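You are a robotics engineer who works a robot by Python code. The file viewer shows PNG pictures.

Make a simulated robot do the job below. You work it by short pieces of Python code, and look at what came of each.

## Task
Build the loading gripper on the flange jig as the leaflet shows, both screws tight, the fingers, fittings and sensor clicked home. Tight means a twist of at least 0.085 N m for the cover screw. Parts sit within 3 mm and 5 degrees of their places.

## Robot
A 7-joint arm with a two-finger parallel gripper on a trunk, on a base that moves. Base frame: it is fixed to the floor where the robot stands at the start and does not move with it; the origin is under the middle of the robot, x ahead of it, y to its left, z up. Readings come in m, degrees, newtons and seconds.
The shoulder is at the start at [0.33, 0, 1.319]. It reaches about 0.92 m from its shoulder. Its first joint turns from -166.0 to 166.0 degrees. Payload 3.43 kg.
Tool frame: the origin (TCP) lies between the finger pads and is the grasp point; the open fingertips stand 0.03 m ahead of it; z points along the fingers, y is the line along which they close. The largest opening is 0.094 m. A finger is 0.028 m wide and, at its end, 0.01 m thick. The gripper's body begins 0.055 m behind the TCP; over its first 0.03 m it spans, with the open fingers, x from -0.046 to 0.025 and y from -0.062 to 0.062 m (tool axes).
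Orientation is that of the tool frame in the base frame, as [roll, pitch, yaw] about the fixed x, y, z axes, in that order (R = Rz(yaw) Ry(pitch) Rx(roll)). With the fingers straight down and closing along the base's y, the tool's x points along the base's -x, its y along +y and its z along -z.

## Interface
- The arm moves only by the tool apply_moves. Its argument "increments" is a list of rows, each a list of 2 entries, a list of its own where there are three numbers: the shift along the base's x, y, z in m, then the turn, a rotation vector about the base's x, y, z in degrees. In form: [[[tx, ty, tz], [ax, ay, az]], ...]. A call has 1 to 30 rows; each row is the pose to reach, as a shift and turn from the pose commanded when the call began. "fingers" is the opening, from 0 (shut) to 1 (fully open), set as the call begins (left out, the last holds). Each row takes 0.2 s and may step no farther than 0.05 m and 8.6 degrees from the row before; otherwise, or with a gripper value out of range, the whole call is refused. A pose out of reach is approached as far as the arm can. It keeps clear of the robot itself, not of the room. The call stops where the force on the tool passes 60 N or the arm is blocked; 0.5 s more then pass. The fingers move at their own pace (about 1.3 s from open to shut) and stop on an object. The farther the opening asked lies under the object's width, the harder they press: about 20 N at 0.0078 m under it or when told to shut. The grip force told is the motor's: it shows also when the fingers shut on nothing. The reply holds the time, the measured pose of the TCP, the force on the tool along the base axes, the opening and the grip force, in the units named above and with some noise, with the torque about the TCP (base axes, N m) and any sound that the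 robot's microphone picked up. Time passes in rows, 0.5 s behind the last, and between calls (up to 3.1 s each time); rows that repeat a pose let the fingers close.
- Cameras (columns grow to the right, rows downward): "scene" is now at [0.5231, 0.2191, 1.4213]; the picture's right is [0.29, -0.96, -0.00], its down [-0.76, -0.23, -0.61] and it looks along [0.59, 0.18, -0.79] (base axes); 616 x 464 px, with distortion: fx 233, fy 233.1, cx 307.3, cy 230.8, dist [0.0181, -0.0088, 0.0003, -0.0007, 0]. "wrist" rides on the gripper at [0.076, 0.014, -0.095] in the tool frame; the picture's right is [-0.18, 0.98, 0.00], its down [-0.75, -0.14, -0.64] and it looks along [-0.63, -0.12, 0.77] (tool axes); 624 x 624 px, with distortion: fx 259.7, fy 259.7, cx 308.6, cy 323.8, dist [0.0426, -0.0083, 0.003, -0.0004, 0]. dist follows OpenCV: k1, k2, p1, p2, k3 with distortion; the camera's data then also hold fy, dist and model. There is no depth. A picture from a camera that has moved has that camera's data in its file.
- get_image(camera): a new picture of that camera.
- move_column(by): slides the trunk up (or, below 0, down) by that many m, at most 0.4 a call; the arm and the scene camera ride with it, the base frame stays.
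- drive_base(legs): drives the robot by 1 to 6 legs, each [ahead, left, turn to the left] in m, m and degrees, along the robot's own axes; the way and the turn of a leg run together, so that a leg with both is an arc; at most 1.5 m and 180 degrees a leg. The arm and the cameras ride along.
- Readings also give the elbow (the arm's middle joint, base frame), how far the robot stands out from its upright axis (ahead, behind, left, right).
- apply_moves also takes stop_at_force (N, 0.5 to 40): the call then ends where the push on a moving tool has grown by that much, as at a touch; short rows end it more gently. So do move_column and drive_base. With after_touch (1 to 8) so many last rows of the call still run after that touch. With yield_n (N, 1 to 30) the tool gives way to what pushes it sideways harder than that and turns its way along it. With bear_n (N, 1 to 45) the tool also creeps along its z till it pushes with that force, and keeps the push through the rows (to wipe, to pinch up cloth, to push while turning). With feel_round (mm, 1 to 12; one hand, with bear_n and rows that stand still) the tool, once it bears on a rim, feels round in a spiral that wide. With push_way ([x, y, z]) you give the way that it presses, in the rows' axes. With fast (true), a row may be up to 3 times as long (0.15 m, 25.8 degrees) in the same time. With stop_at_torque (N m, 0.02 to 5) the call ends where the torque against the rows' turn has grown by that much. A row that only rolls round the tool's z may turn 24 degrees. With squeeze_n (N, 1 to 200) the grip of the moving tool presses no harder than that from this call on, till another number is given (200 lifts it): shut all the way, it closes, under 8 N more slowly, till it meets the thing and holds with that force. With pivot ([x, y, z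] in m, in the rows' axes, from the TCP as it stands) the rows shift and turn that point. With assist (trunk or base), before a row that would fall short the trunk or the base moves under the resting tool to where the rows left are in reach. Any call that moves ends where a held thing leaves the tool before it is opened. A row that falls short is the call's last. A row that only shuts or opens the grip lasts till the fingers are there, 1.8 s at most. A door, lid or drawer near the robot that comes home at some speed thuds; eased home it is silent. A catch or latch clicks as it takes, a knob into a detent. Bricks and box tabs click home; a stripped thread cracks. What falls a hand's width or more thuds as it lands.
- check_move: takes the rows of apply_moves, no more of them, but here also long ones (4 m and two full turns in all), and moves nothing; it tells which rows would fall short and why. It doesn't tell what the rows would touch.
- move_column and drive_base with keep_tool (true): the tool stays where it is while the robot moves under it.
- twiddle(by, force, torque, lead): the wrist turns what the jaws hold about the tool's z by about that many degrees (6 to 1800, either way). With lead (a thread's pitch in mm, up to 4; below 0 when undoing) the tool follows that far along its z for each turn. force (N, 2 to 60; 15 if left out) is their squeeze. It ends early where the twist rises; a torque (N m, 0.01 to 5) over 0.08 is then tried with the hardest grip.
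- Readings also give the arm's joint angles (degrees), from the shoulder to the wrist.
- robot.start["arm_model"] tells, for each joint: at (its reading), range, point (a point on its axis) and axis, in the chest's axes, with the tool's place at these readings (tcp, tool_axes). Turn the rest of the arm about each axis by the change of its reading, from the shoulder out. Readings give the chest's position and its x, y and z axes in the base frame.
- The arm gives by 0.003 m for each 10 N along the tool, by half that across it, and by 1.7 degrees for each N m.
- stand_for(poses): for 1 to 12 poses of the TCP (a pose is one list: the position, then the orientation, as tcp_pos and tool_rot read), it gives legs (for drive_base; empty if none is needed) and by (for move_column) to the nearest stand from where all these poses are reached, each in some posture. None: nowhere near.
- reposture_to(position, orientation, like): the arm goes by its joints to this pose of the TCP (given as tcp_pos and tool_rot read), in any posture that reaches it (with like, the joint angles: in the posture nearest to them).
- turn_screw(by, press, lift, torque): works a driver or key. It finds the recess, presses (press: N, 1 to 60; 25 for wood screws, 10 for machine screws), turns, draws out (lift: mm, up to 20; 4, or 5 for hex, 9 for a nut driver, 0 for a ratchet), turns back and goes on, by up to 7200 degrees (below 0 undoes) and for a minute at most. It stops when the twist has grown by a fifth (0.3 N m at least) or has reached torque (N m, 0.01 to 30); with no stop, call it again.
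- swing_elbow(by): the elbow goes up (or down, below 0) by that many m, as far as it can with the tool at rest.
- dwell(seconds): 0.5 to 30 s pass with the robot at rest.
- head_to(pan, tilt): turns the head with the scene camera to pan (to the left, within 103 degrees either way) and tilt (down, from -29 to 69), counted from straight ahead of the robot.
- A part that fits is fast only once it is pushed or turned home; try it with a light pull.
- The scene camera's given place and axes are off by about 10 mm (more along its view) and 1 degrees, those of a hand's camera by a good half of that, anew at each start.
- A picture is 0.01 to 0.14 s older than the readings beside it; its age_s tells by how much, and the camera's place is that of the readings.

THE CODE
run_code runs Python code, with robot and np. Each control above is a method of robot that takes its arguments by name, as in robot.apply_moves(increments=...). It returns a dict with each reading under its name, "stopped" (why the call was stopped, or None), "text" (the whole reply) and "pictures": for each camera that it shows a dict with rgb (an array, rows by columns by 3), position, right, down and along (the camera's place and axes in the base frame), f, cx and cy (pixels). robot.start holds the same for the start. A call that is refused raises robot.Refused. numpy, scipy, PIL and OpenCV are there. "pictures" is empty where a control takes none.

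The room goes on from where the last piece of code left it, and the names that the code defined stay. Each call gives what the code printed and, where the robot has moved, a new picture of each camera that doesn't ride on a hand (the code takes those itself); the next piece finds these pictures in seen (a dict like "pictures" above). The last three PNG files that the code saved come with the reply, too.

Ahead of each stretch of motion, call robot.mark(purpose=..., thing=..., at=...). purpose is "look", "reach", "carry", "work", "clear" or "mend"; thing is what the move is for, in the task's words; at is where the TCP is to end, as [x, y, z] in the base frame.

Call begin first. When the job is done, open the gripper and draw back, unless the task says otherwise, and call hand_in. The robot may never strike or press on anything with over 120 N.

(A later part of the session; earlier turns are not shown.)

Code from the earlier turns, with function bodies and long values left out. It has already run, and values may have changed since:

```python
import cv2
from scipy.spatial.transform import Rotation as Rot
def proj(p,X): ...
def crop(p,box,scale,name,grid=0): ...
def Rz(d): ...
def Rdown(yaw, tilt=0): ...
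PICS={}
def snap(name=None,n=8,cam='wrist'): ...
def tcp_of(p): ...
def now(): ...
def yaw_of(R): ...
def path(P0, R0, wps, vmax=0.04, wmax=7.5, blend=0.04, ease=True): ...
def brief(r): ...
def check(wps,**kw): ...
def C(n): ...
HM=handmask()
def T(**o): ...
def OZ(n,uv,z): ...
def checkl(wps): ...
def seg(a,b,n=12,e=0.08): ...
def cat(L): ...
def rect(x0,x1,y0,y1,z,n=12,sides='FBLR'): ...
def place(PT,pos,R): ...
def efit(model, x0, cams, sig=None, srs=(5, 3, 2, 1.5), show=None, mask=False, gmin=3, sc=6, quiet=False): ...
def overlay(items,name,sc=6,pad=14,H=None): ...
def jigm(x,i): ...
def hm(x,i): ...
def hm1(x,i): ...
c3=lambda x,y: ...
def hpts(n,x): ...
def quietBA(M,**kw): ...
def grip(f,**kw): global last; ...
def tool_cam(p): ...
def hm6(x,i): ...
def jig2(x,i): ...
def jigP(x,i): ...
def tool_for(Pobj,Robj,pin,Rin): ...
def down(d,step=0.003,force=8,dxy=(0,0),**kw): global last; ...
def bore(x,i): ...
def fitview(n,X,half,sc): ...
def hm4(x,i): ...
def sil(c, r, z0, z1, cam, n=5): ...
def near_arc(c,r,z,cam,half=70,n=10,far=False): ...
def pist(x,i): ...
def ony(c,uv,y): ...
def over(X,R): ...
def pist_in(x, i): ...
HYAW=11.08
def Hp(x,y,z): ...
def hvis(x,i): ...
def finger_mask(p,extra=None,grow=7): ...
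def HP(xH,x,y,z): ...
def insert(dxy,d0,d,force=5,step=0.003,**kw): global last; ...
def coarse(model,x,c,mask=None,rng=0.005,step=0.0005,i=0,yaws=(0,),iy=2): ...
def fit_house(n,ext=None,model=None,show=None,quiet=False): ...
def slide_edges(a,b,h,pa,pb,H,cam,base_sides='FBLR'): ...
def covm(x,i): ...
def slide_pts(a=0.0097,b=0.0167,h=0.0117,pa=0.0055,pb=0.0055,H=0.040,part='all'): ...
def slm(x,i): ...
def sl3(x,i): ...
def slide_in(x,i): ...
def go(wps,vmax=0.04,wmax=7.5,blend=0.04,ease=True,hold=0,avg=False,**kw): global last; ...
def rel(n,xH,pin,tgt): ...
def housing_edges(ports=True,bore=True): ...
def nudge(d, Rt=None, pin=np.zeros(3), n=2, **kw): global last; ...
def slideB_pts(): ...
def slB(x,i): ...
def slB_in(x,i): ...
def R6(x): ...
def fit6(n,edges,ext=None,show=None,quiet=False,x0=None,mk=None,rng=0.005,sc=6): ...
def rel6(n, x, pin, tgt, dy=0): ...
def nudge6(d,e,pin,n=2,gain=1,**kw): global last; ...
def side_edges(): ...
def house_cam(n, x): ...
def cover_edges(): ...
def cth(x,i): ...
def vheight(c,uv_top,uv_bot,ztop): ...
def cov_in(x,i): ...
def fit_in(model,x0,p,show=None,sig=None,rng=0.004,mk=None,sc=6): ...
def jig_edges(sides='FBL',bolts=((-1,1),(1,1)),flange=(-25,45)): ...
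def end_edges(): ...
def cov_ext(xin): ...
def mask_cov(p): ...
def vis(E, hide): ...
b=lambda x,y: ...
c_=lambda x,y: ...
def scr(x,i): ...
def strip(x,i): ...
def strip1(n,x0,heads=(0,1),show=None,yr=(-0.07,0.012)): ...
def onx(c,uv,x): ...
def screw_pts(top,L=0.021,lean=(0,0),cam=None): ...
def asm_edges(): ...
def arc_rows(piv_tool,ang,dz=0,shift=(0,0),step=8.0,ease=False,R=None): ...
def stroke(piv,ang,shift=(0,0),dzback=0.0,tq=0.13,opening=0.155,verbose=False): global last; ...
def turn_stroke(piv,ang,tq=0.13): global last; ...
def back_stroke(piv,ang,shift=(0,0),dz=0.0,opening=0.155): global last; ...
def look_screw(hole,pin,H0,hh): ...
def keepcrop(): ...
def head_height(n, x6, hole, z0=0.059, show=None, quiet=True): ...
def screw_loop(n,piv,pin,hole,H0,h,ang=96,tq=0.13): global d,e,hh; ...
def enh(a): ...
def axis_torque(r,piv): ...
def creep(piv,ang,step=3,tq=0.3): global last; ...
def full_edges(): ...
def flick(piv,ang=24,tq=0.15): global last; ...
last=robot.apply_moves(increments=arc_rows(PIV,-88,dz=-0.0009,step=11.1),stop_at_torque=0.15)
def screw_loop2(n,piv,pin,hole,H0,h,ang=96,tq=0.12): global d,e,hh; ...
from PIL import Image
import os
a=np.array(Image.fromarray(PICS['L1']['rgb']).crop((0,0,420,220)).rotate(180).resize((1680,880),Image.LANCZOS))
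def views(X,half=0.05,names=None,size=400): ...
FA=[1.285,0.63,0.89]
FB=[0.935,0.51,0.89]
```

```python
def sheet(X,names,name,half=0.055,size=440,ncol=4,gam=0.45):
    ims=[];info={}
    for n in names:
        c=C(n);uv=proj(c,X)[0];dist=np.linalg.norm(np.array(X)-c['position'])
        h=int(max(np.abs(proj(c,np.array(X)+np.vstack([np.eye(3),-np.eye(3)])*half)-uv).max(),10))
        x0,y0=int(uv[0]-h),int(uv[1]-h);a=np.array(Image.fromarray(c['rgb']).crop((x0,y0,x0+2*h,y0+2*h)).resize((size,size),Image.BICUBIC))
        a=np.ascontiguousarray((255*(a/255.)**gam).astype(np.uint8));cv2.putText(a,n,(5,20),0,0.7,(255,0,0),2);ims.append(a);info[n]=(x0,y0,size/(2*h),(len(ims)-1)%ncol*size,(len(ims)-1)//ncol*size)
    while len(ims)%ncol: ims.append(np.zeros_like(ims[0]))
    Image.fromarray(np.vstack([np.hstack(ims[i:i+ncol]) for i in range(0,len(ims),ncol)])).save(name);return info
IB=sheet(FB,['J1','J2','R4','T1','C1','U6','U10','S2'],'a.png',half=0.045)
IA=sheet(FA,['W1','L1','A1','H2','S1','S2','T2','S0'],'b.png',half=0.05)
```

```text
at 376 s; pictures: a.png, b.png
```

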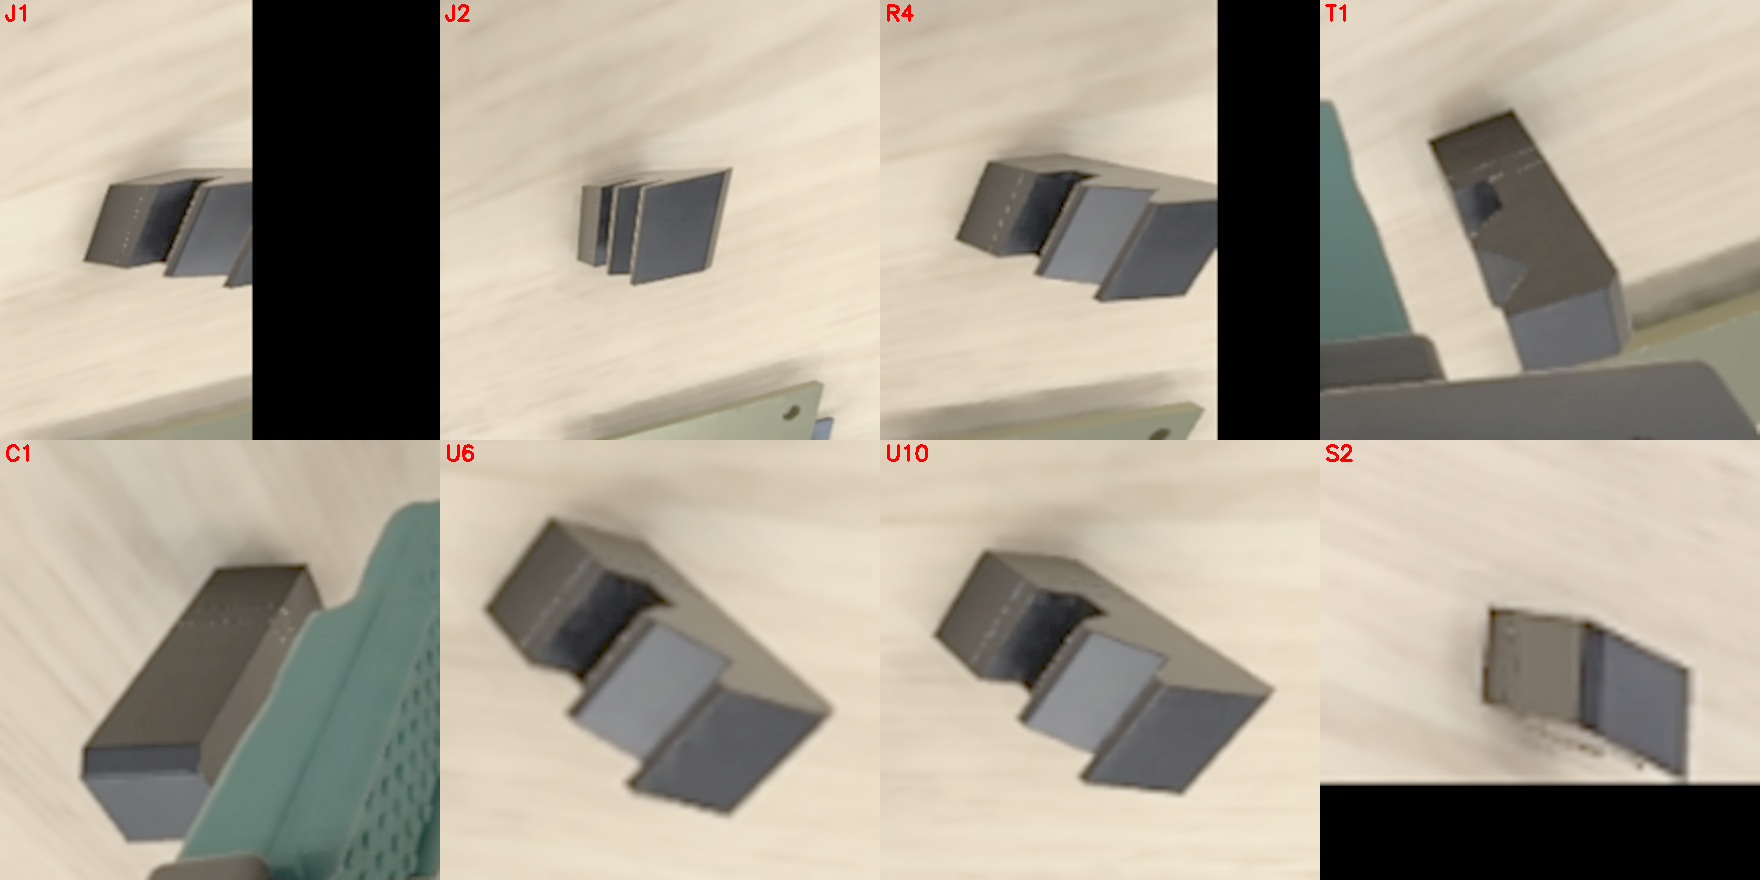

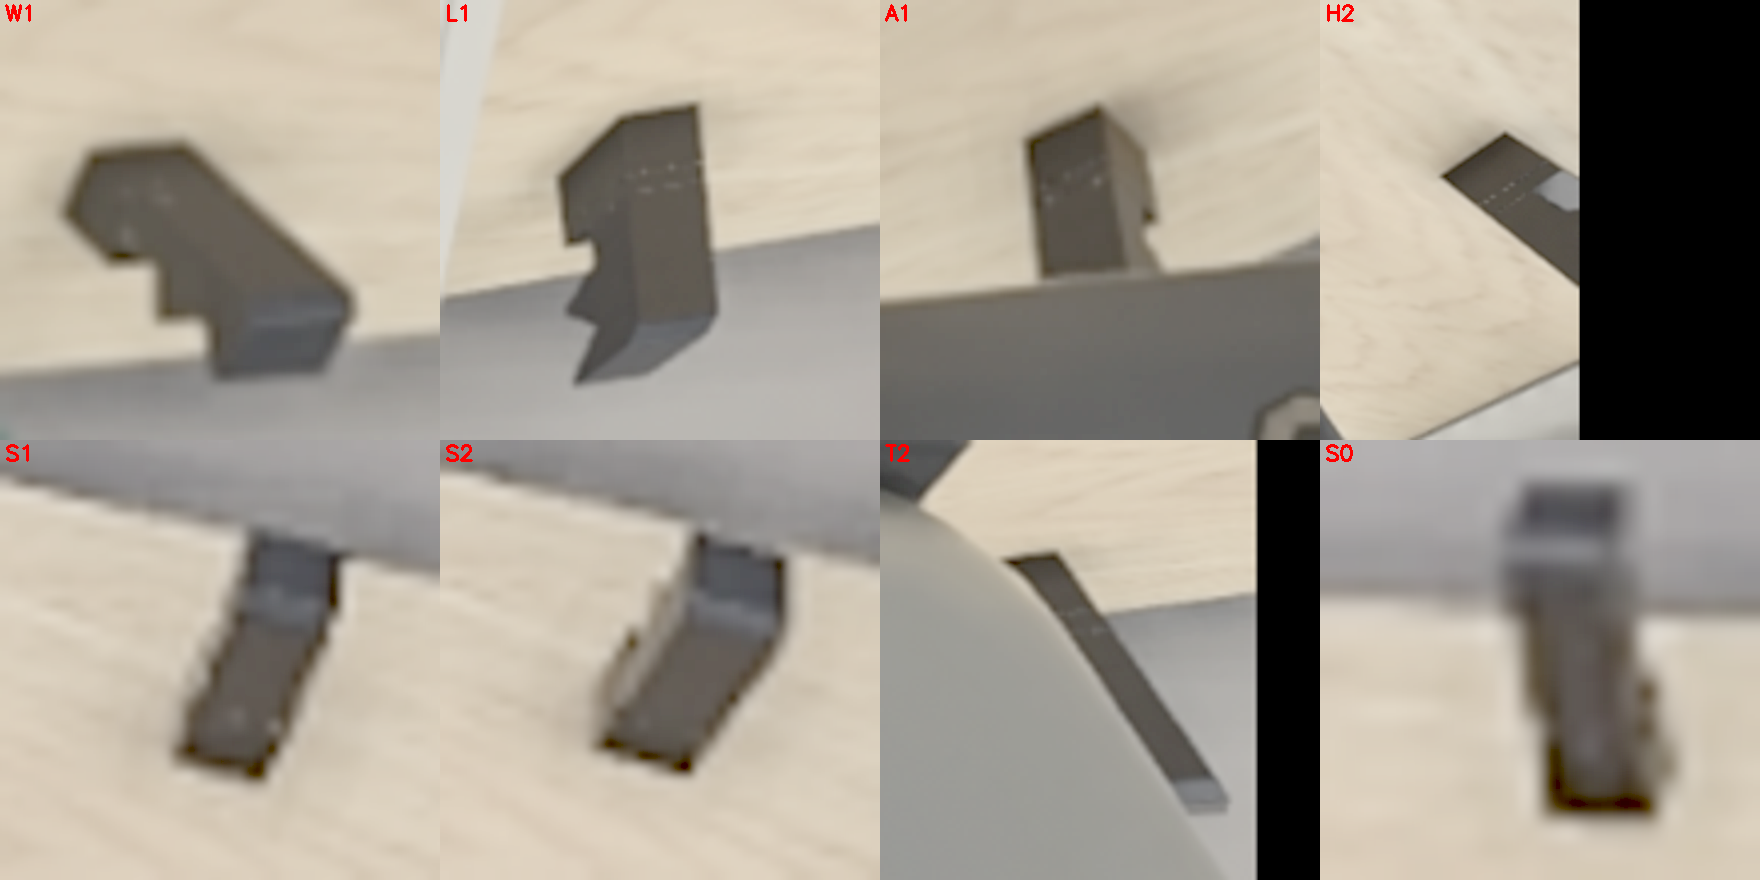

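```python
def S(I,n,x,y):
    x0,y0,k,ox,oy=I[n];return (x0+(x-ox)/k-0.5,y0+(y-oy)/k-0.5)
for n,pts in dict(J1=[(110,185),(84,260)],J2=[(583,187),(577,260)],R4=[(990,162),(956,238),(1066,154)],T1=[(1428,141),(1513,109)],C1=[(216,568),(305,565)],U6=[(552,519),(486,608),(642,540)],U10=[(987,551),(934,635),(1076,559)]).items():
    print('B',n,[np.round(OZ(n,S(IB,n,*q),0.86)[:2],4) for q in pts])
for n,pts in dict(W1=[(62,213),(90,150),(187,140)],L1=[(558,177),(624,116),(698,103)],A1=[(1024,141),(1100,104),(1145,150)],H2=[(1441,177),(1505,132)]).items():
    print('A',n,[np.round(OZ(n,S(IA,n,*q),0.86)[:2],4) for q in pts])
print('top notch near',T(J2=S(IB,'J2',644,185),R4=S(IB,'R4',1155,204),U6=S(IB,'U6',721,685),T1=S(IB,'T1',1505,310)))
print('top notch far',T(J2=S(IB,'J2',634,284),R4=S(IB,'R4',1101,300),U6=S(IB,'U6',633,791)))
print('top back near',T(J2=S(IB,'J2',724,171),T1=S(IB,'T1',1608,286),U6=S(IB,'U6',828,712)))
print('chamfer near',T(J2=S(IB,'J2',732,167),T1=S(IB,'T1',1616,272),C1=S(IB,'C1',83,748)))
print('V root near',T(R4=S(IB,'R4',1157,189),U6=S(IB,'U6',731,660),T1=S(IB,'T1',1526,264)))
print('tooth near',T(R4=S(IB,'R4',1086,185),U6=S(IB,'U6',652,620),T1=S(IB,'T1',1478,246),J2=S(IB,'J2',617,187)))
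print('shoulder near',T(R4=S(IB,'R4',1040,175),U6=S(IB,'U6',606,572),T1=S(IB,'T1',1455,190)))
print('shoulder root',T(R4=S(IB,'R4',1078,170),U6=S(IB,'U6',646,583),T1=S(IB,'T1',1493,181)))
```

```text
B J1 [array([0.9249, 0.4934]), array([0.9458, 0.4948])]
B J2 [array([0.9249, 0.4925]), array([0.9462, 0.4937])]
B R4 [array([0.9247, 0.4936]), array([0.9454, 0.4944]), array([0.9229, 0.5144])]
B T1 [array([0.9258, 0.4936]), array([0.924 , 0.5148])]
B C1 [array([0.9224, 0.5136]), array([0.9432, 0.5148])]
B U6 [array([0.9259, 0.4938]), array([0.9464, 0.4952]), array([0.9237, 0.5132])]
B U10 [array([0.9255, 0.4945]), array([0.9465, 0.4955]), array([0.9236, 0.5149])]
A W1 [array([1.3029, 0.6192]), array([1.2836, 0.6157]), array([1.2798, 0.6367])]
A L1 [array([1.3048, 0.6205]), array([1.2836, 0.6177]), array([1.2798, 0.6371])]
A A1 [array([1.2827, 0.6141]), array([1.279 , 0.6349]), array([1.2986, 0.6385])]
A H2 [array([1.2777, 0.6317]), array([1.2985, 0.6361])]
top notch near (array([0.9249, 0.4921, 0.9201]), np.float64(1.9))
top notch far (array([0.9458, 0.4925, 0.9224]), np.float64(0.9))
top back near (array([0.9238, 0.5111, 0.9207]), np.float64(1.7))
chamfer near (array([0.9231, 0.514 , 0.9183]), np.float64(1.3))
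V root near (array([0.9242, 0.5003, 0.91  ]), np.float64(1.1))
tooth near (array([0.9251, 0.4921, 0.9001]), np.float64(2.7))
shoulder near (array([0.9256, 0.4942, 0.8809]), np.float64(1.0))
shoulder root (array([0.9247, 0.5024, 0.882 ]), np.float64(1.6))
at 376 s; pictures: none, as the robot has not moved
```

```python
from matplotlib.path import Path as MP
```

```text
Traceback (most recent call last):
  File "code133", line 1, in <module>
    from matplotlib.path import Path as MP
ModuleNotFoundError: No module named 'matplotlib'
at 376 s; pictures: none, as the robot has not moved
```

```python
def inpoly(q,poly):
    ins=np.zeros(len(q),bool);n=len(poly)
    for i in range(n):
        (x1,y1),(x2,y2)=poly[i],poly[(i+1)%n]
        if y1==y2: continue
        ins^=((y1>q[:,1])!=(y2>q[:,1]))&(q[:,0]<(x2-x1)*(q[:,1]-y1)/(y2-y1)+x1)
    return ins
def fprof(D):
    b,w,H,t,zs,xr,zr,z1,z2,xv,zv,z3,ch=D
    return np.array([(-b,0),(b,0),(b,zs),(xr,zs),(xr,zr),(t,z1),(t,z2),(xv,zv),(t,z3),(t,H),(-b+ch,H),(-b,H-ch)])
FD=np.array([10.5,10.5,61,12,21,2,29,38,40,3,50,59,3])*1e-3
def fedges(D,step=0.003):
    pr=fprof(D);pr0=fprof(FD0);w=D[1];out=[]
    for i in range(len(pr)):
        a,b=pr[i],pr[(i+1)%len(pr)];L=np.linalg.norm(pr0[i]-pr0[(i+1)%len(pr)])
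        if L>0.004:
            for s in(-1,1): out.append(seg((a[0],s*w,a[1]),(b[0],s*w,b[1]),max(2,int(L/step)),e=min(0.3,0.002/L)))
        out.append(seg((a[0],-w,a[1]),(a[0],w,a[1]),6,e=0.12))
    return cat(out) if 0 else (np.vstack([o[0] for o in out]),np.vstack([o[1] for o in out]))
FD0=FD.copy()
def fvis(D,cam):
    # cam in the finger's frame; True where an edge point is seen
    P,Tn=fedges(D);pr=fprof(D);v=cam-P;v/=np.linalg.norm(v,axis=1)[:,None];ok=np.ones(len(P),bool)
    for s in np.arange(0.0008,0.08,0.0007):
        q=P+v*s;ok&=~(inpoly(q[:,[0,2]],pr)&(abs(q[:,1])<D[1]-1e-5))
    return ok
def fsil(D,cam,eps=0.0006):
    # True where a seen edge point lies on the outline
    P,Tn=fedges(D);pr=fprof(D);v=cam-P;v/=np.linalg.norm(v,axis=1)[:,None];nr=np.cross(v,Tn);nr/=np.linalg.norm(nr,axis=1)[:,None]+1e-9;res=np.zeros(len(P),bool)
    for sg in(-1,1):
        free=np.ones(len(P),bool)
        for s in np.arange(-0.08,0.08,0.0005):
            q=P+nr*sg*eps+v*s;free&=~(inpoly(q[:,[0,2]],pr)&(abs(q[:,1])<D[1]))
        res|=free
    return res&fvis(D,cam)
namesB=['J2','R4','T1','C1','U6','U10','J1']
xB0=np.array([0.9347,0.5046,-86])
SEL=[]
for n in namesB:
    c=C(n);cam=Rz(-xB0[2])@(c['position']-[xB0[0],xB0[1],0.86]);ok=fsil(FD,cam)|(fvis(FD,cam)&(fedges(FD)[0][:,2]>0.02)&(abs(fedges(FD)[1][:,2])<0.9))
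    P,_=place(fedges(FD),(xB0[0],xB0[1],0.86),Rz(xB0[2]));uv=proj(c,P);mk=finger_mask(PICS[n],grow=5)
    ok&=(uv[:,0]<620)&(mk[np.clip(uv[:,1].astype(int),0,623),np.clip(uv[:,0].astype(int),0,623)]>0);SEL.append(ok)
def mB(x,i):
    P,Tn=fedges(x[3:16]);o=x[16+3*i:19+3*i]
    return place((P[SEL[i]],Tn[SEL[i]]),np.array([x[0],x[1],0.86])+o,Rz(x[2]))
x0=np.r_[xB0,FD,np.zeros(3*len(namesB))]
sig=[1,1,10]+[0.002]*13+[0.0007,0.0007,0.0005]*len(namesB)
xB=efit(mB,x0,[C(n) for n in namesB],sig=sig,srs=(2.5,2,1.5),quiet=True);print(xB[:3],xB[3:16]*1e3,xB[16:].reshape(-1,3)*1e3)
def gam(c,g=0.5):
    c=dict(c);c['rgb']=(255*(c['rgb']/255.)**g).astype(np.uint8);return c
overlay([(gam(C(n)),mB(xB,i)[0]) for i,n in enumerate(namesB[:3])],'a.png',9,pad=8)
overlay([(gam(C(n)),mB(xB,i+3)[0]) for i,n in enumerate(namesB[3:6])],'b.png',9,pad=8)
```

```text
[  0.9347   0.5042 -85.5782] [10.5602 10.7699 61.5148 12.0107 21.6818  1.4342 31.2502 37.0817 41.6957  2.8114 50.0461 59.1696  3.2382] [[-0.2699 -1.2498  1.7718]
 [-0.408  -0.3385  0.4149]
 [ 0.8953  1.013  -0.1435]
 [-0.7827 -0.291   0.0169]
 [ 0.7916  0.7254 -0.5875]
 [ 0.3904  0.6819  0.1103]
 [-0.2193 -0.4216  1.0815]]
at 376 s; pictures: a.png, b.png
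```

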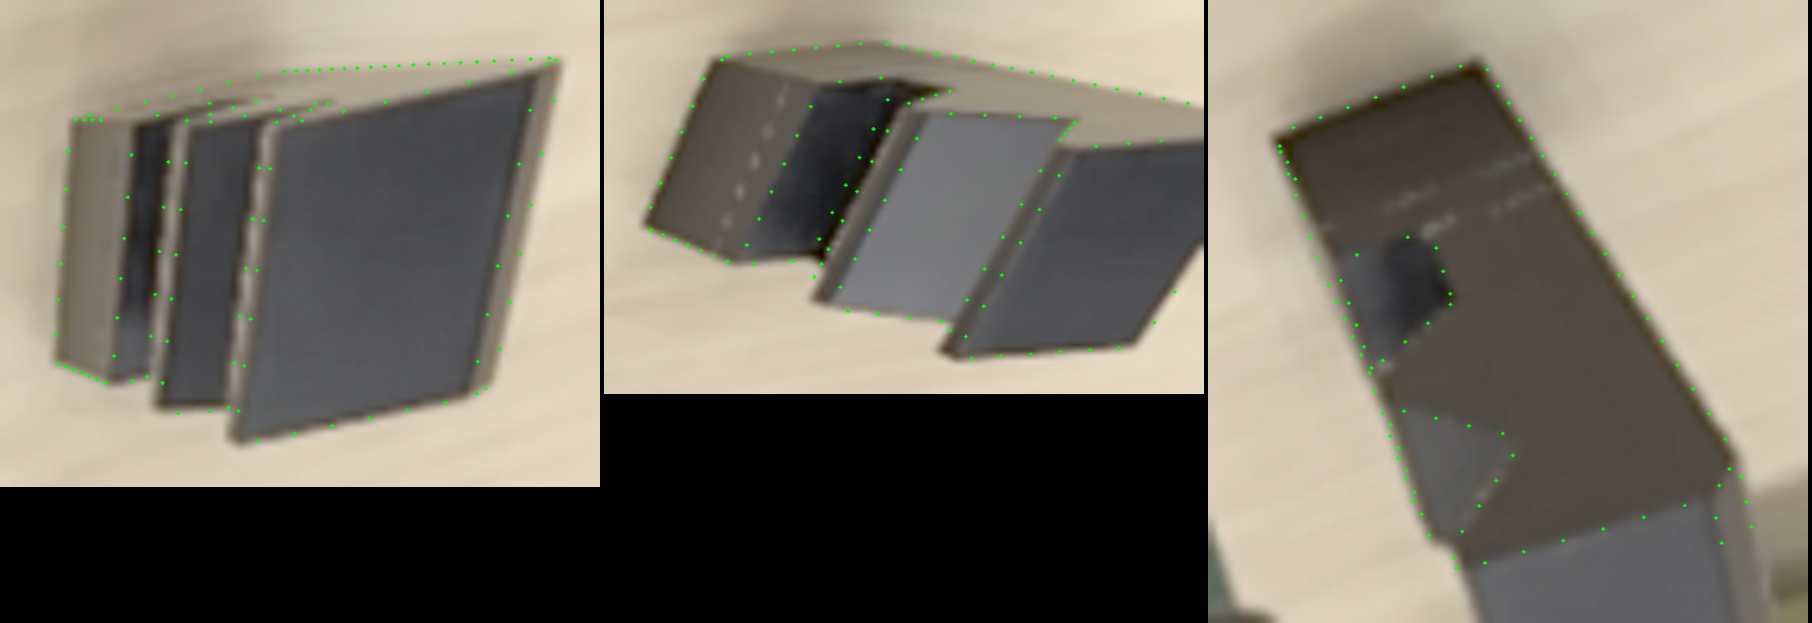

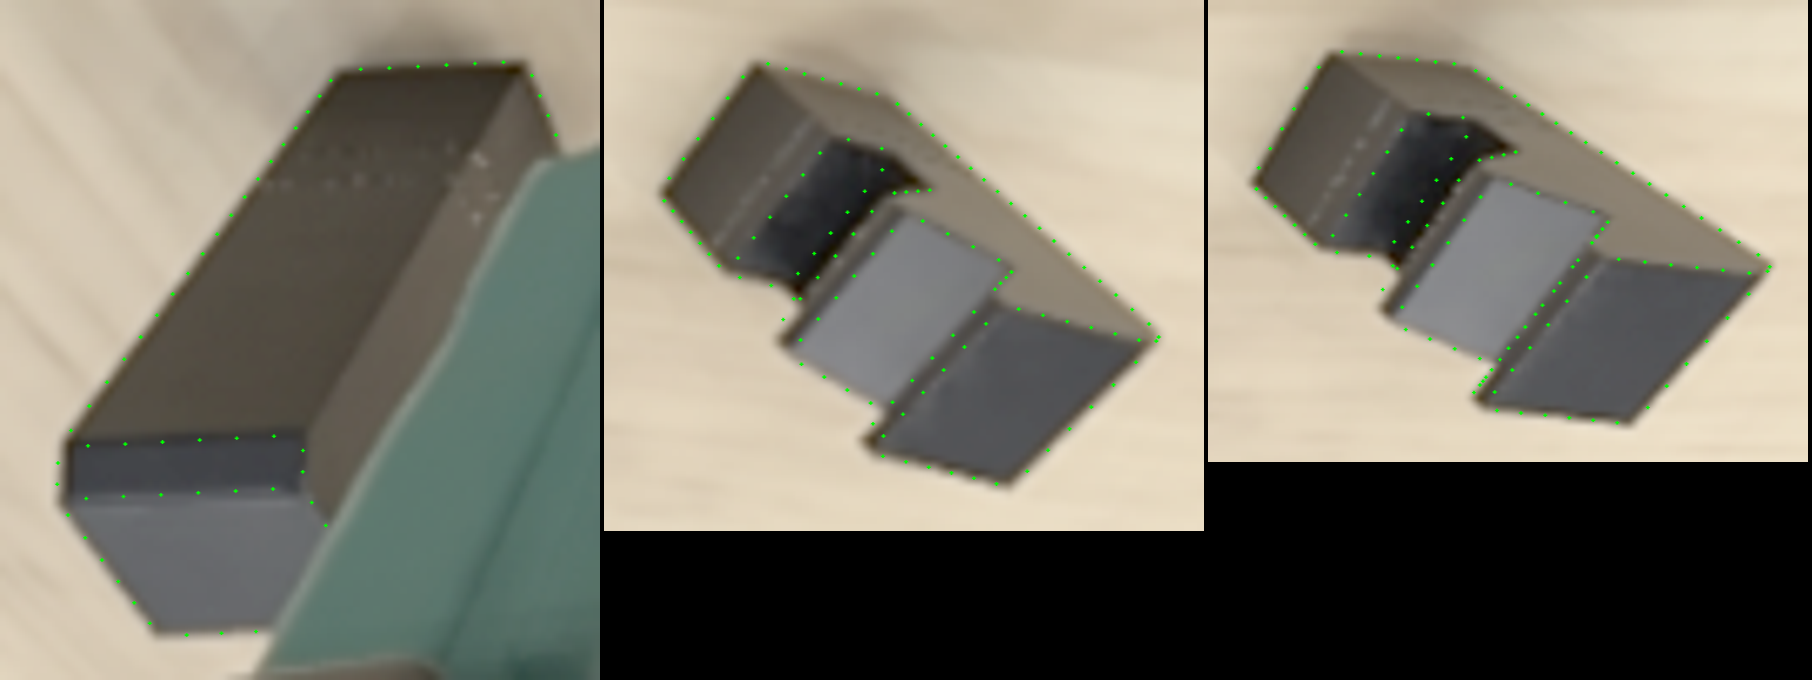

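```python
FD=xB[3:16].copy()
def go2(wps,pre=1,vmax=0.04,wmax=7.5,blend=0.04,**kw):
    global last
    P0,R0=now();P0=(P0+np.array(last['tcp_pos']))/2
    rows=[[[0,0,0],[0,0,0]]]*pre+path(P0,R0,wps,vmax,wmax,blend,True);assert len(rows)<=30,len(rows)
    last=robot.apply_moves(increments=rows,**kw);brief(last)
    P,R=now();print('  at',P,'err mm',(P-np.array(wps[-1][0]))*1000,'rot err',Rot.from_matrix(R@wps[-1][1].T).as_rotvec(degrees=True))
P,R=now();RB=Rdown(-85.6);GB=over([xB[0],xB[1],0.9215],RB)[0]
wps=[(P+[0,0,0.04],R),(np.array([0.975,0.39,1.012]),Rdown(-68)),(GB+[0.003,-0.012,0.07],RB),(GB+[0,0,0.042],RB)]
check(wps,blend=0.03)
```

```text
9 every row is in reach
at 376 s; pictures: scene
```

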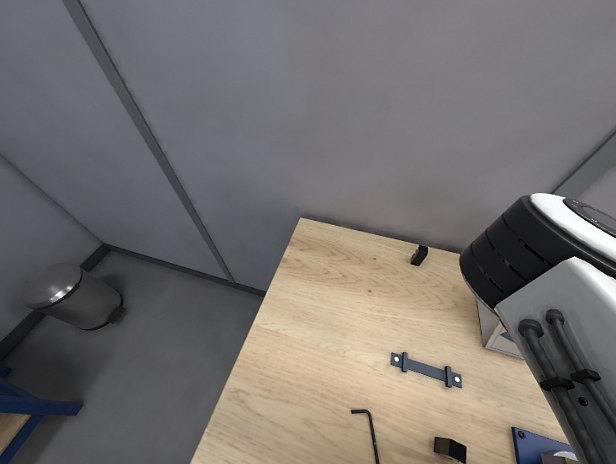

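```python
wps[0]=(P+[0.002,-0.001,0.046],R);wps[1]=(np.array([0.975,0.39,1.016]),Rdown(-68))
robot.mark(purpose='reach',thing='first finger',at=GB.tolist())
go2(wps,vmax=0.035,blend=0.03,fingers=0.46)
p=snap('B1',n=8)
def fsel(cam,D=None):
    D=FD if D is None else D;P,Tn=fedges(D)
    return fsil(D,cam)|(fvis(D,cam)&(P[:,2]>0.04)&(abs(Tn[:,2])<0.9))
def fit_f(n,x0,show='a.png',rng=0.005):
    c=C(n);cam=Rz(-x0[2])@(c['position']-[x0[0],x0[1],0.86]);ok=fsel(cam);P,Tn=fedges(FD);mk=finger_mask(PICS[n],grow=5)
    m=lambda x,i: place((P[ok],Tn[ok]),(x[0],x[1],x[3]),Rz(x[2]))
    x=coarse(m,[*x0[:3],0.86],c,mk,rng=rng);x=efit(m,x,[c],srs=(3,2,1.5),mask=mk,sig=[1,1,10,0.002])
    overlay([(gam(c),m(x,0)[0])],show,8,pad=40);return x
xb=fit_f('B1',xB[:3])
P,R=tcp_of(PICS['B1']);print('finger in tool',R.T@(np.array([xb[0],xb[1],xb[3]+0.0615])-P)*1e3,'heading',yaw_of(R))
```

```text
{'time_s': 379.8, 'tcp_pos': [0.9364, 0.5044, 0.9643], 'tool_rot': [179.8, 0.3, 94.4], 'force': [1.0, -0.4, -0.7], 'ft_torque': [0.0, -0.02, -0.01], 'finger_gap': 0.043, 'grip_force': 0.1, 'joint angles': [-63.3, 82.4, 116.4, 136.2, -65.1, -77.5, 20.3], 'stopped': None}
  >> joints allow a turn about the tool's z of: [10.0, -220.0]
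  at [0.9347 0.5047 0.9639] err mm [-0.7876  0.4681  0.4011] rot err [-0.1808 -0.2831  0.0433]
fit [  0.9342   0.5042 -86.6129   0.8592] sd [0.     0.0002 0.2126 0.0004] n 112 med px 0.11
finger in tool [-0.3351 -0.7513 43.1538] heading -85.55622415519596
at 380 s; pictures: scene, a.png
```

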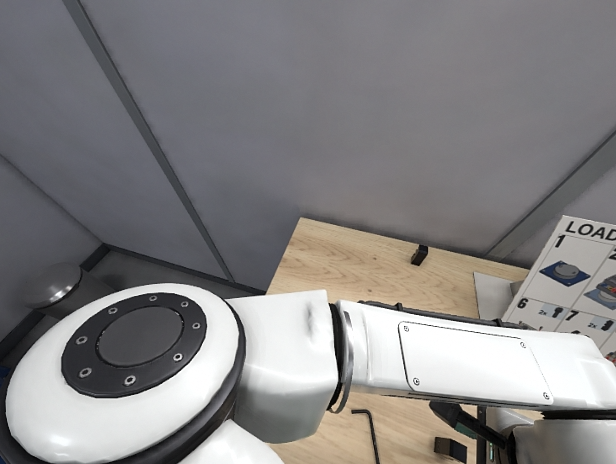

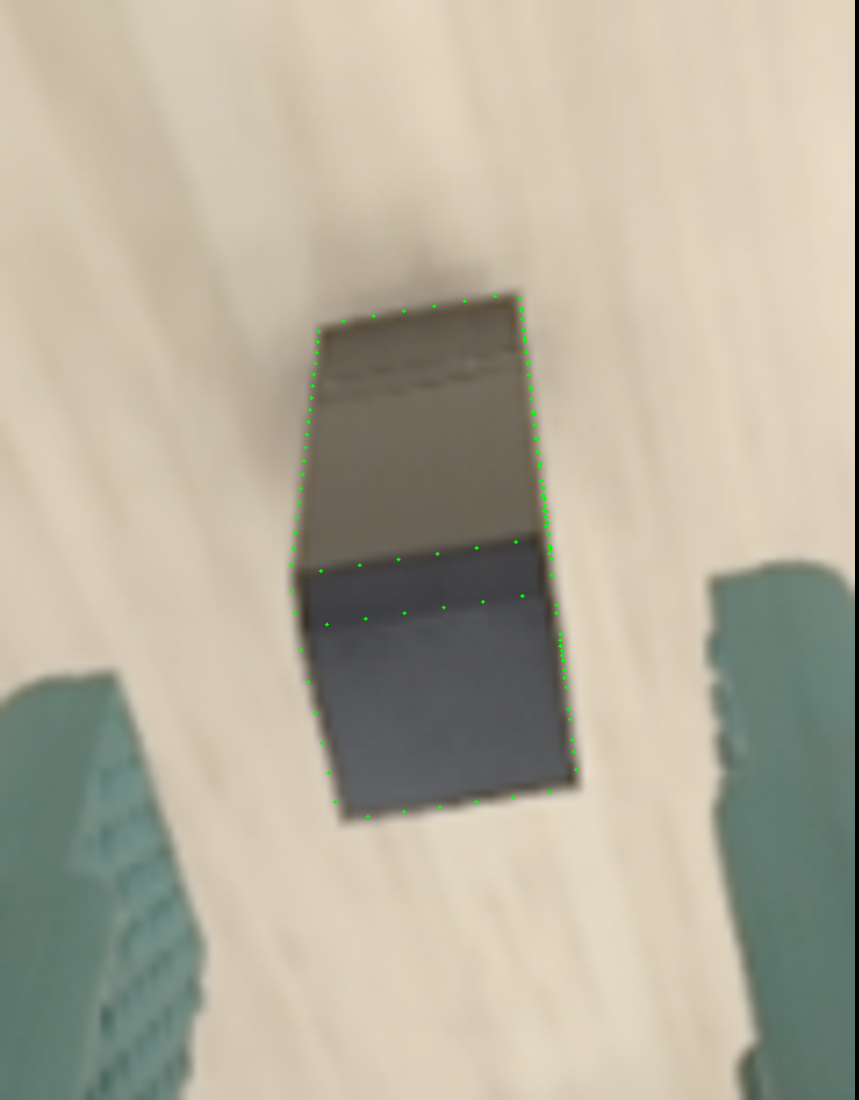

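```python
RB=Rdown(-86.1);GB=over([xb[0],xb[1],0.9215],RB)[0]
go([(GB,RB)],vmax=0.016)
p=snap('B2',n=8);xb=fit_f('B2',xb)
P,R=tcp_of(PICS['B2']);print('finger in tool',R.T@(np.array([xb[0],xb[1],xb[3]+0.0615])-P)*1e3,'heading',yaw_of(R))
```

```text
{'time_s': 381.2, 'tcp_pos': [0.9368, 0.5047, 0.9204], 'tool_rot': [-180.0, -0.3, 94.0], 'force': [0.0, -0.4, 0.7], 'ft_torque': [-0.02, 0.03, -0.01], 'finger_gap': 0.043, 'grip_force': 0.2, 'joint angles': [-62.5, 78.7, 121.8, 131.7, -59.4, -75.4, 21.6], 'stopped': None}
  >> joints allow a turn about the tool's z of: [30.0, -230.0]
  at [0.9362 0.5049 0.921 ] err mm [ 1.1686  0.6571 -0.5084] rot err [ 0.1411 -0.0896  0.1533]
fit [  0.9336   0.5032 -89.1726   0.8603] sd [0.     0.0002 0.2623 0.0003] n 85 med px 0.18
finger in tool [-1.5005 -2.6443 -0.8173] heading -85.9468185276402
at 381 s; pictures: scene, a.png
```

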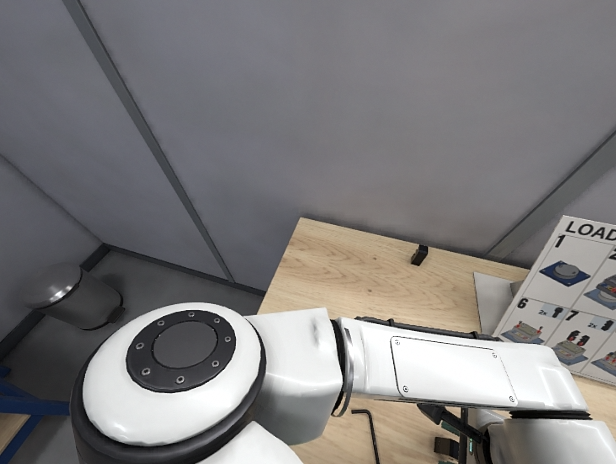

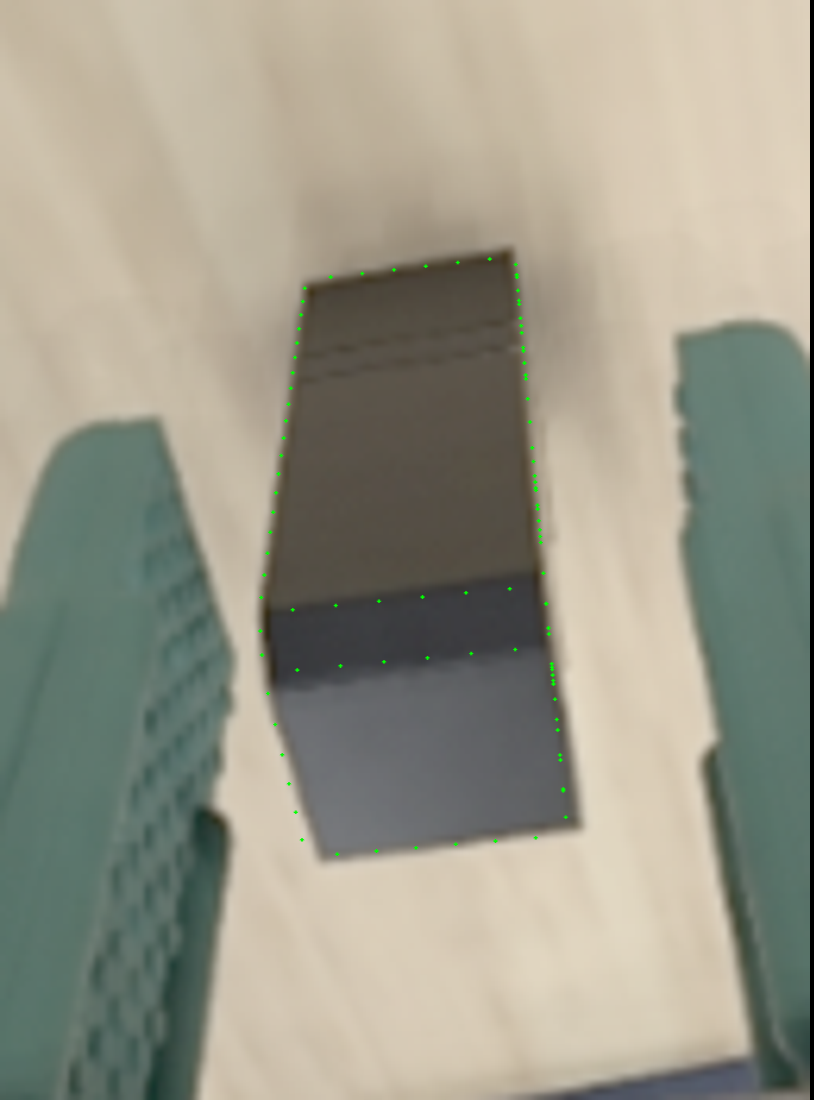

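```python
sh=R@np.array([-0.0005,-0.0013,0]);sh[2]=0
last=robot.apply_moves(increments=[[sh.tolist(),[0,0,0]]]*2+[[sh.tolist(),[0,0,0]]]*2,fingers=0.0);brief(last)
p=snap('B3',n=8)
# refine the sizes with the near views
names2=['J2','R4','T1','C1','U6','U10','B1','B2'];SEL=[]
for n in names2:
    c=C(n);cam=Rz(85.8)@(c['position']-[xB[0],xB[1],0.86]);ok=fsel(cam)
    P_,_=place(fedges(FD),(xB[0],xB[1],0.86),Rz(-85.8));uv=proj(c,P_);mk=finger_mask(PICS[n],grow=5)
    ok&=(uv[:,0]<620)&(mk[np.clip(uv[:,1].astype(int),0,623),np.clip(uv[:,0].astype(int),0,623)]>0);SEL.append(ok)
D0=FD.copy();D0[12]=0.004;D0[2]=0.062
x0=np.r_[xB[:3],D0,xB[16:16+18],[-0.0005,0,0],[-0.001,-0.001,0]]
xB2=efit(mB,x0,[C(n) for n in names2],sig=[1,1,10]+[0.002]*13+[0.0007,0.0007,0.0005]*8,srs=(2.5,2,1.5),quiet=True);print(xB2[:3],xB2[3:16]*1e3,xB2[16:].reshape(-1,3)[-2:]*1e3)
overlay([(gam(C(n)),mB(xB2,i+6)[0]) for i,n in enumerate(names2[6:])],'a.png',9,pad=8)
crop(gam(p),(200,150,440,450),4,'b.png')
```

```text
{'time_s': 382.4, 'tcp_pos': [0.9347, 0.5062, 0.9209], 'tool_rot': [-180.0, -0.2, 94.0], 'force': [-0.6, -0.6, 0.8], 'ft_torque': [0.02, 0.05, -0.03], 'finger_gap': 0.0263, 'grip_force': 19.6, 'joint angles': [-62.7, 78.7, 121.9, 131.9, -59.4, -75.4, 21.6], 'stopped': None}
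  >> mean force: [0.19, -0.11, 0.38]
  >> joints allow a turn about the tool's z of: [30.0, -230.0]
[  0.9348   0.5042 -86.0043] [10.6295 10.774  61.6266 12.169  21.3011  1.2877 31.7084 38.664  41.7377  2.7201 50.2163 59.1113  3.6906] [[-0.5481 -0.1751 -1.2125]
 [-0.6681 -0.6583  0.5412]]
at 382 s; pictures: scene, a.png, b.png
```

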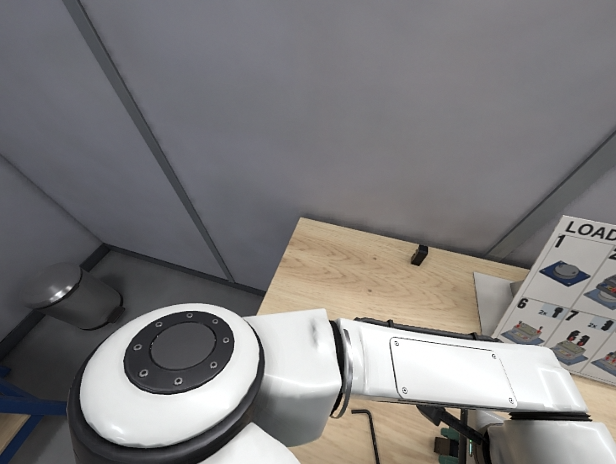

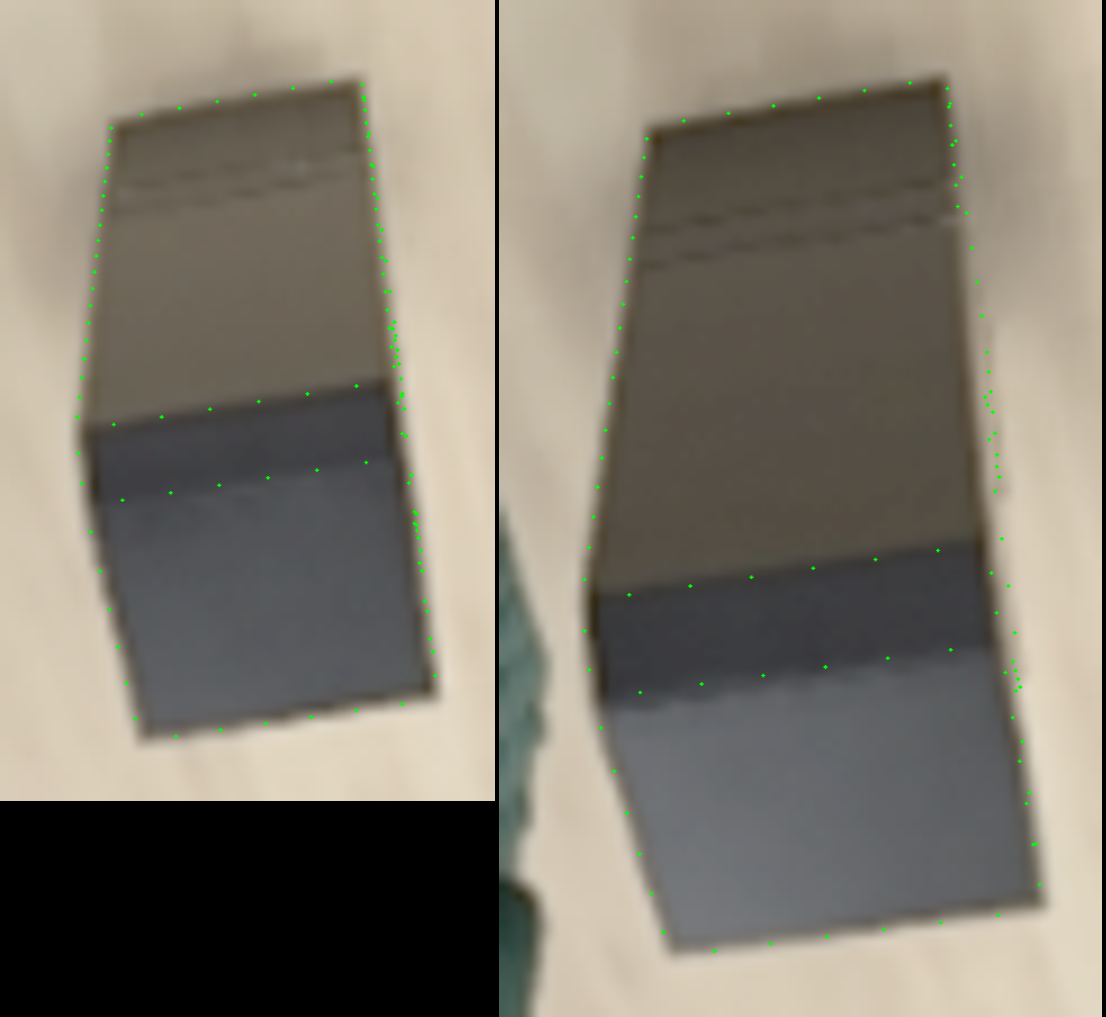

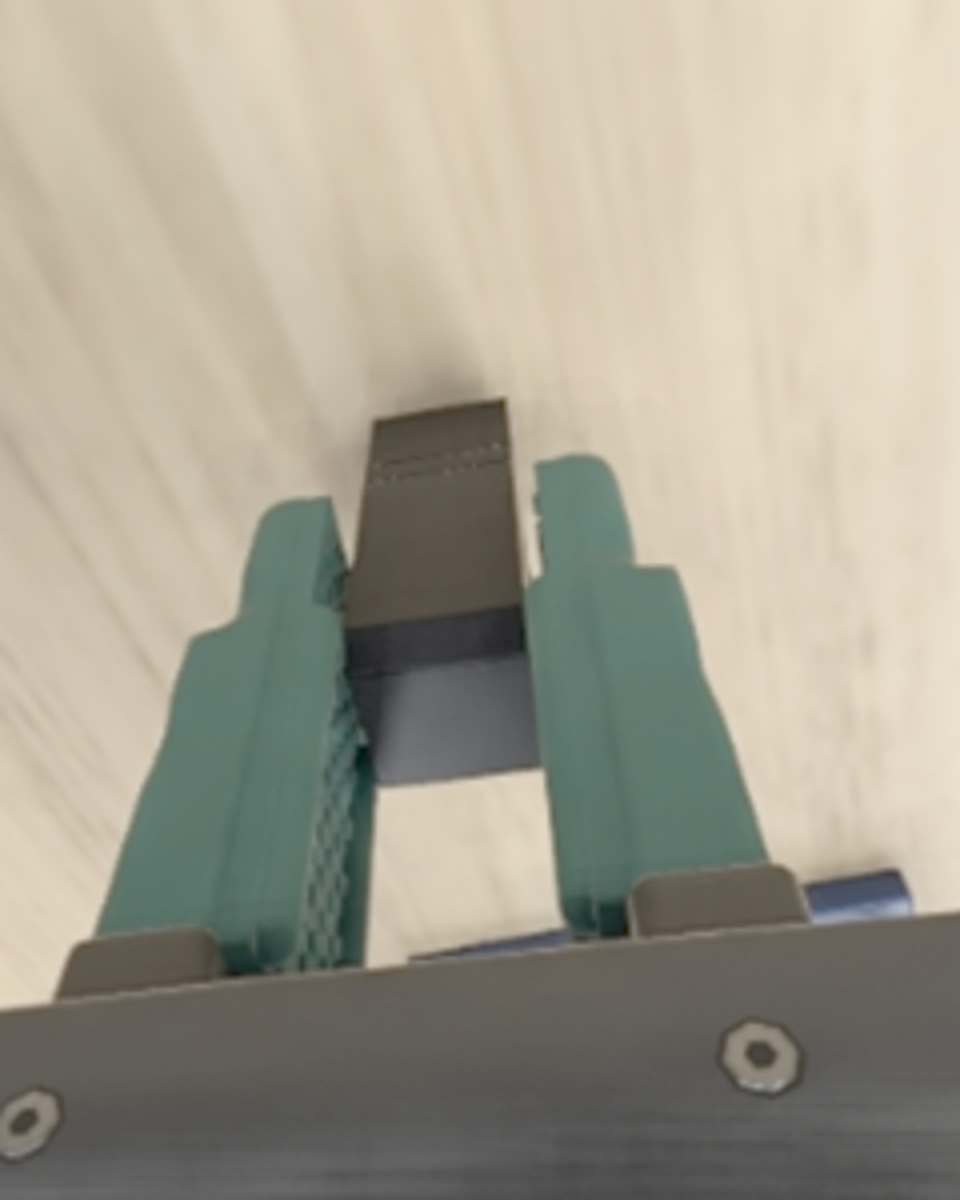

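```python
FD=xB2[3:16].copy();FD[0]=0.0105;FD[1]=0.0105
p=snap('B3',n=10)
def Rf(x,yaw0): # finger axes in the tool frame
    return Rot.from_rotvec(x[3:6],degrees=True).as_matrix()@np.diag([-1.,1,-1])@Rz(yaw0)
def fit_held(n,x0,yaw0=0,show='a.png',sig=(0.003,0.003,0.001,3,3,3),zmax=1):
    p=PICS[n];tc=tool_cam(p);x0=np.array(x0,float);cam=Rf(x0,yaw0).T@(tc['position']-x0[:3]);ok=fsel(cam);P,Tn=fedges(FD);ok&=P[:,2]<zmax
    mk=finger_mask(p,grow=4)
    m=lambda x,i: place((P[ok],Tn[ok]),x[:3],Rf(x,yaw0))
    x=efit(m,x0,[tc],srs=(4,3,2,1.5),mask=mk,sig=list(sig),quiet=True);overlay([(gam(tc),m(x,0)[0])],show,8,pad=30)
    print('socket mouth in tool mm',x[:3]*1e3,'turn',x[3:]);return x
xh=fit_held('B3',[-0.001,-0.001,0.0608,0,0,0])
```

```text
socket mouth in tool mm [-0.5463 -0.6604 58.6232] turn [-0.2859 -0.6558  2.3179]
at 382 s; pictures: a.png
```

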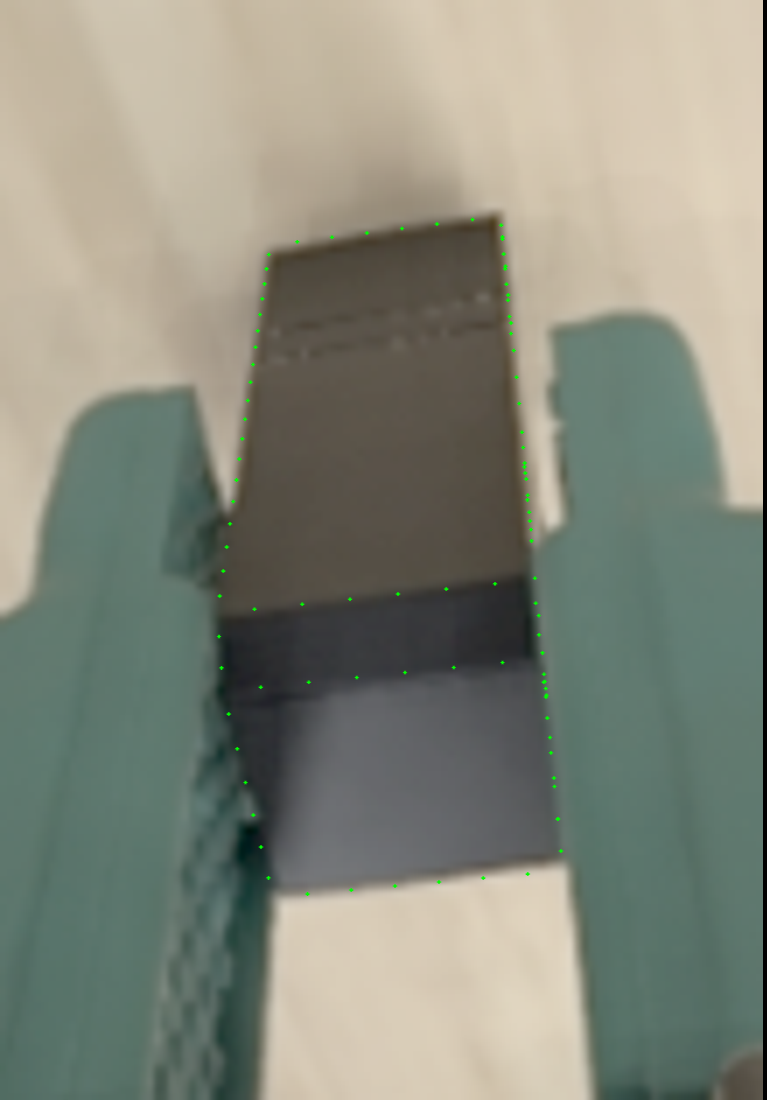

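```python
def fit_held(n,x0,yaw0=0,show='a.png',sig=(0.003,0.003,0.0002,3,3,1,0.0004),keep=None):
    p=PICS[n];tc=tool_cam(p);x0=np.array(x0,float);cam=Rf(x0,yaw0).T@(tc['position']-x0[:3]);ok=fsel(cam);P,Tn=fedges(FD)
    if keep is not None: ok=fvis(FD,cam)&keep(P,Tn)
    mk=finger_mask(p,grow=4)
    def m(x,i):
        D=FD.copy();D[1]=x[6];P,Tn=fedges(D);return place((P[ok],Tn[ok]),x[:3],Rf(x,yaw0))
    x=efit(m,x0,[tc],srs=(4,3,2,1.5),mask=mk,sig=list(sig),quiet=True);overlay([(gam(tc),m(x,0)[0])],show,8,pad=30)
    print('socket mouth in tool mm',x[:3]*1e3,'turn',x[3:6],'half width',x[6]*1e3);return x
kb=lambda P,Tn:(P[:,0]<-0.0104)|(P[:,2]>FD[2]-1e-4)
xh=fit_held('B3',[-0.001,-0.001,0.0607,0,0,0,0.0107],keep=kb)
xh2=fit_held('B2',[-0.001,-0.0025,0.0607,0,0,0,0.0107],keep=kb,show='b.png')
pin=xh[:3].copy();Rj=Rdown(HYAW-90);T1=Hp(0,0.026,0.068+0.008)-Rj@pin;P,R=now();print(T1)
wps=[(P+[0,0,0.05],R),(np.array([0.945,0.46,1.028]),Rdown(-84)),(T1+[-0.003,0.014,0.008],Rj),(T1,Rj)]
check(wps,blend=0.04)
```

```text
socket mouth in tool mm [-1.5138 -0.4652 60.6712] turn [-0.3885  0.3    -0.1477] half width 10.850019930494494
socket mouth in tool mm [-1.3837 -2.2296 60.8268] turn [ 0.0292  0.4666 -0.3179] half width 10.922143501543054
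[0.9764 0.3421 1.0267]
8 every row is in reach
at 382 s; pictures: scene, a.png, b.png
```

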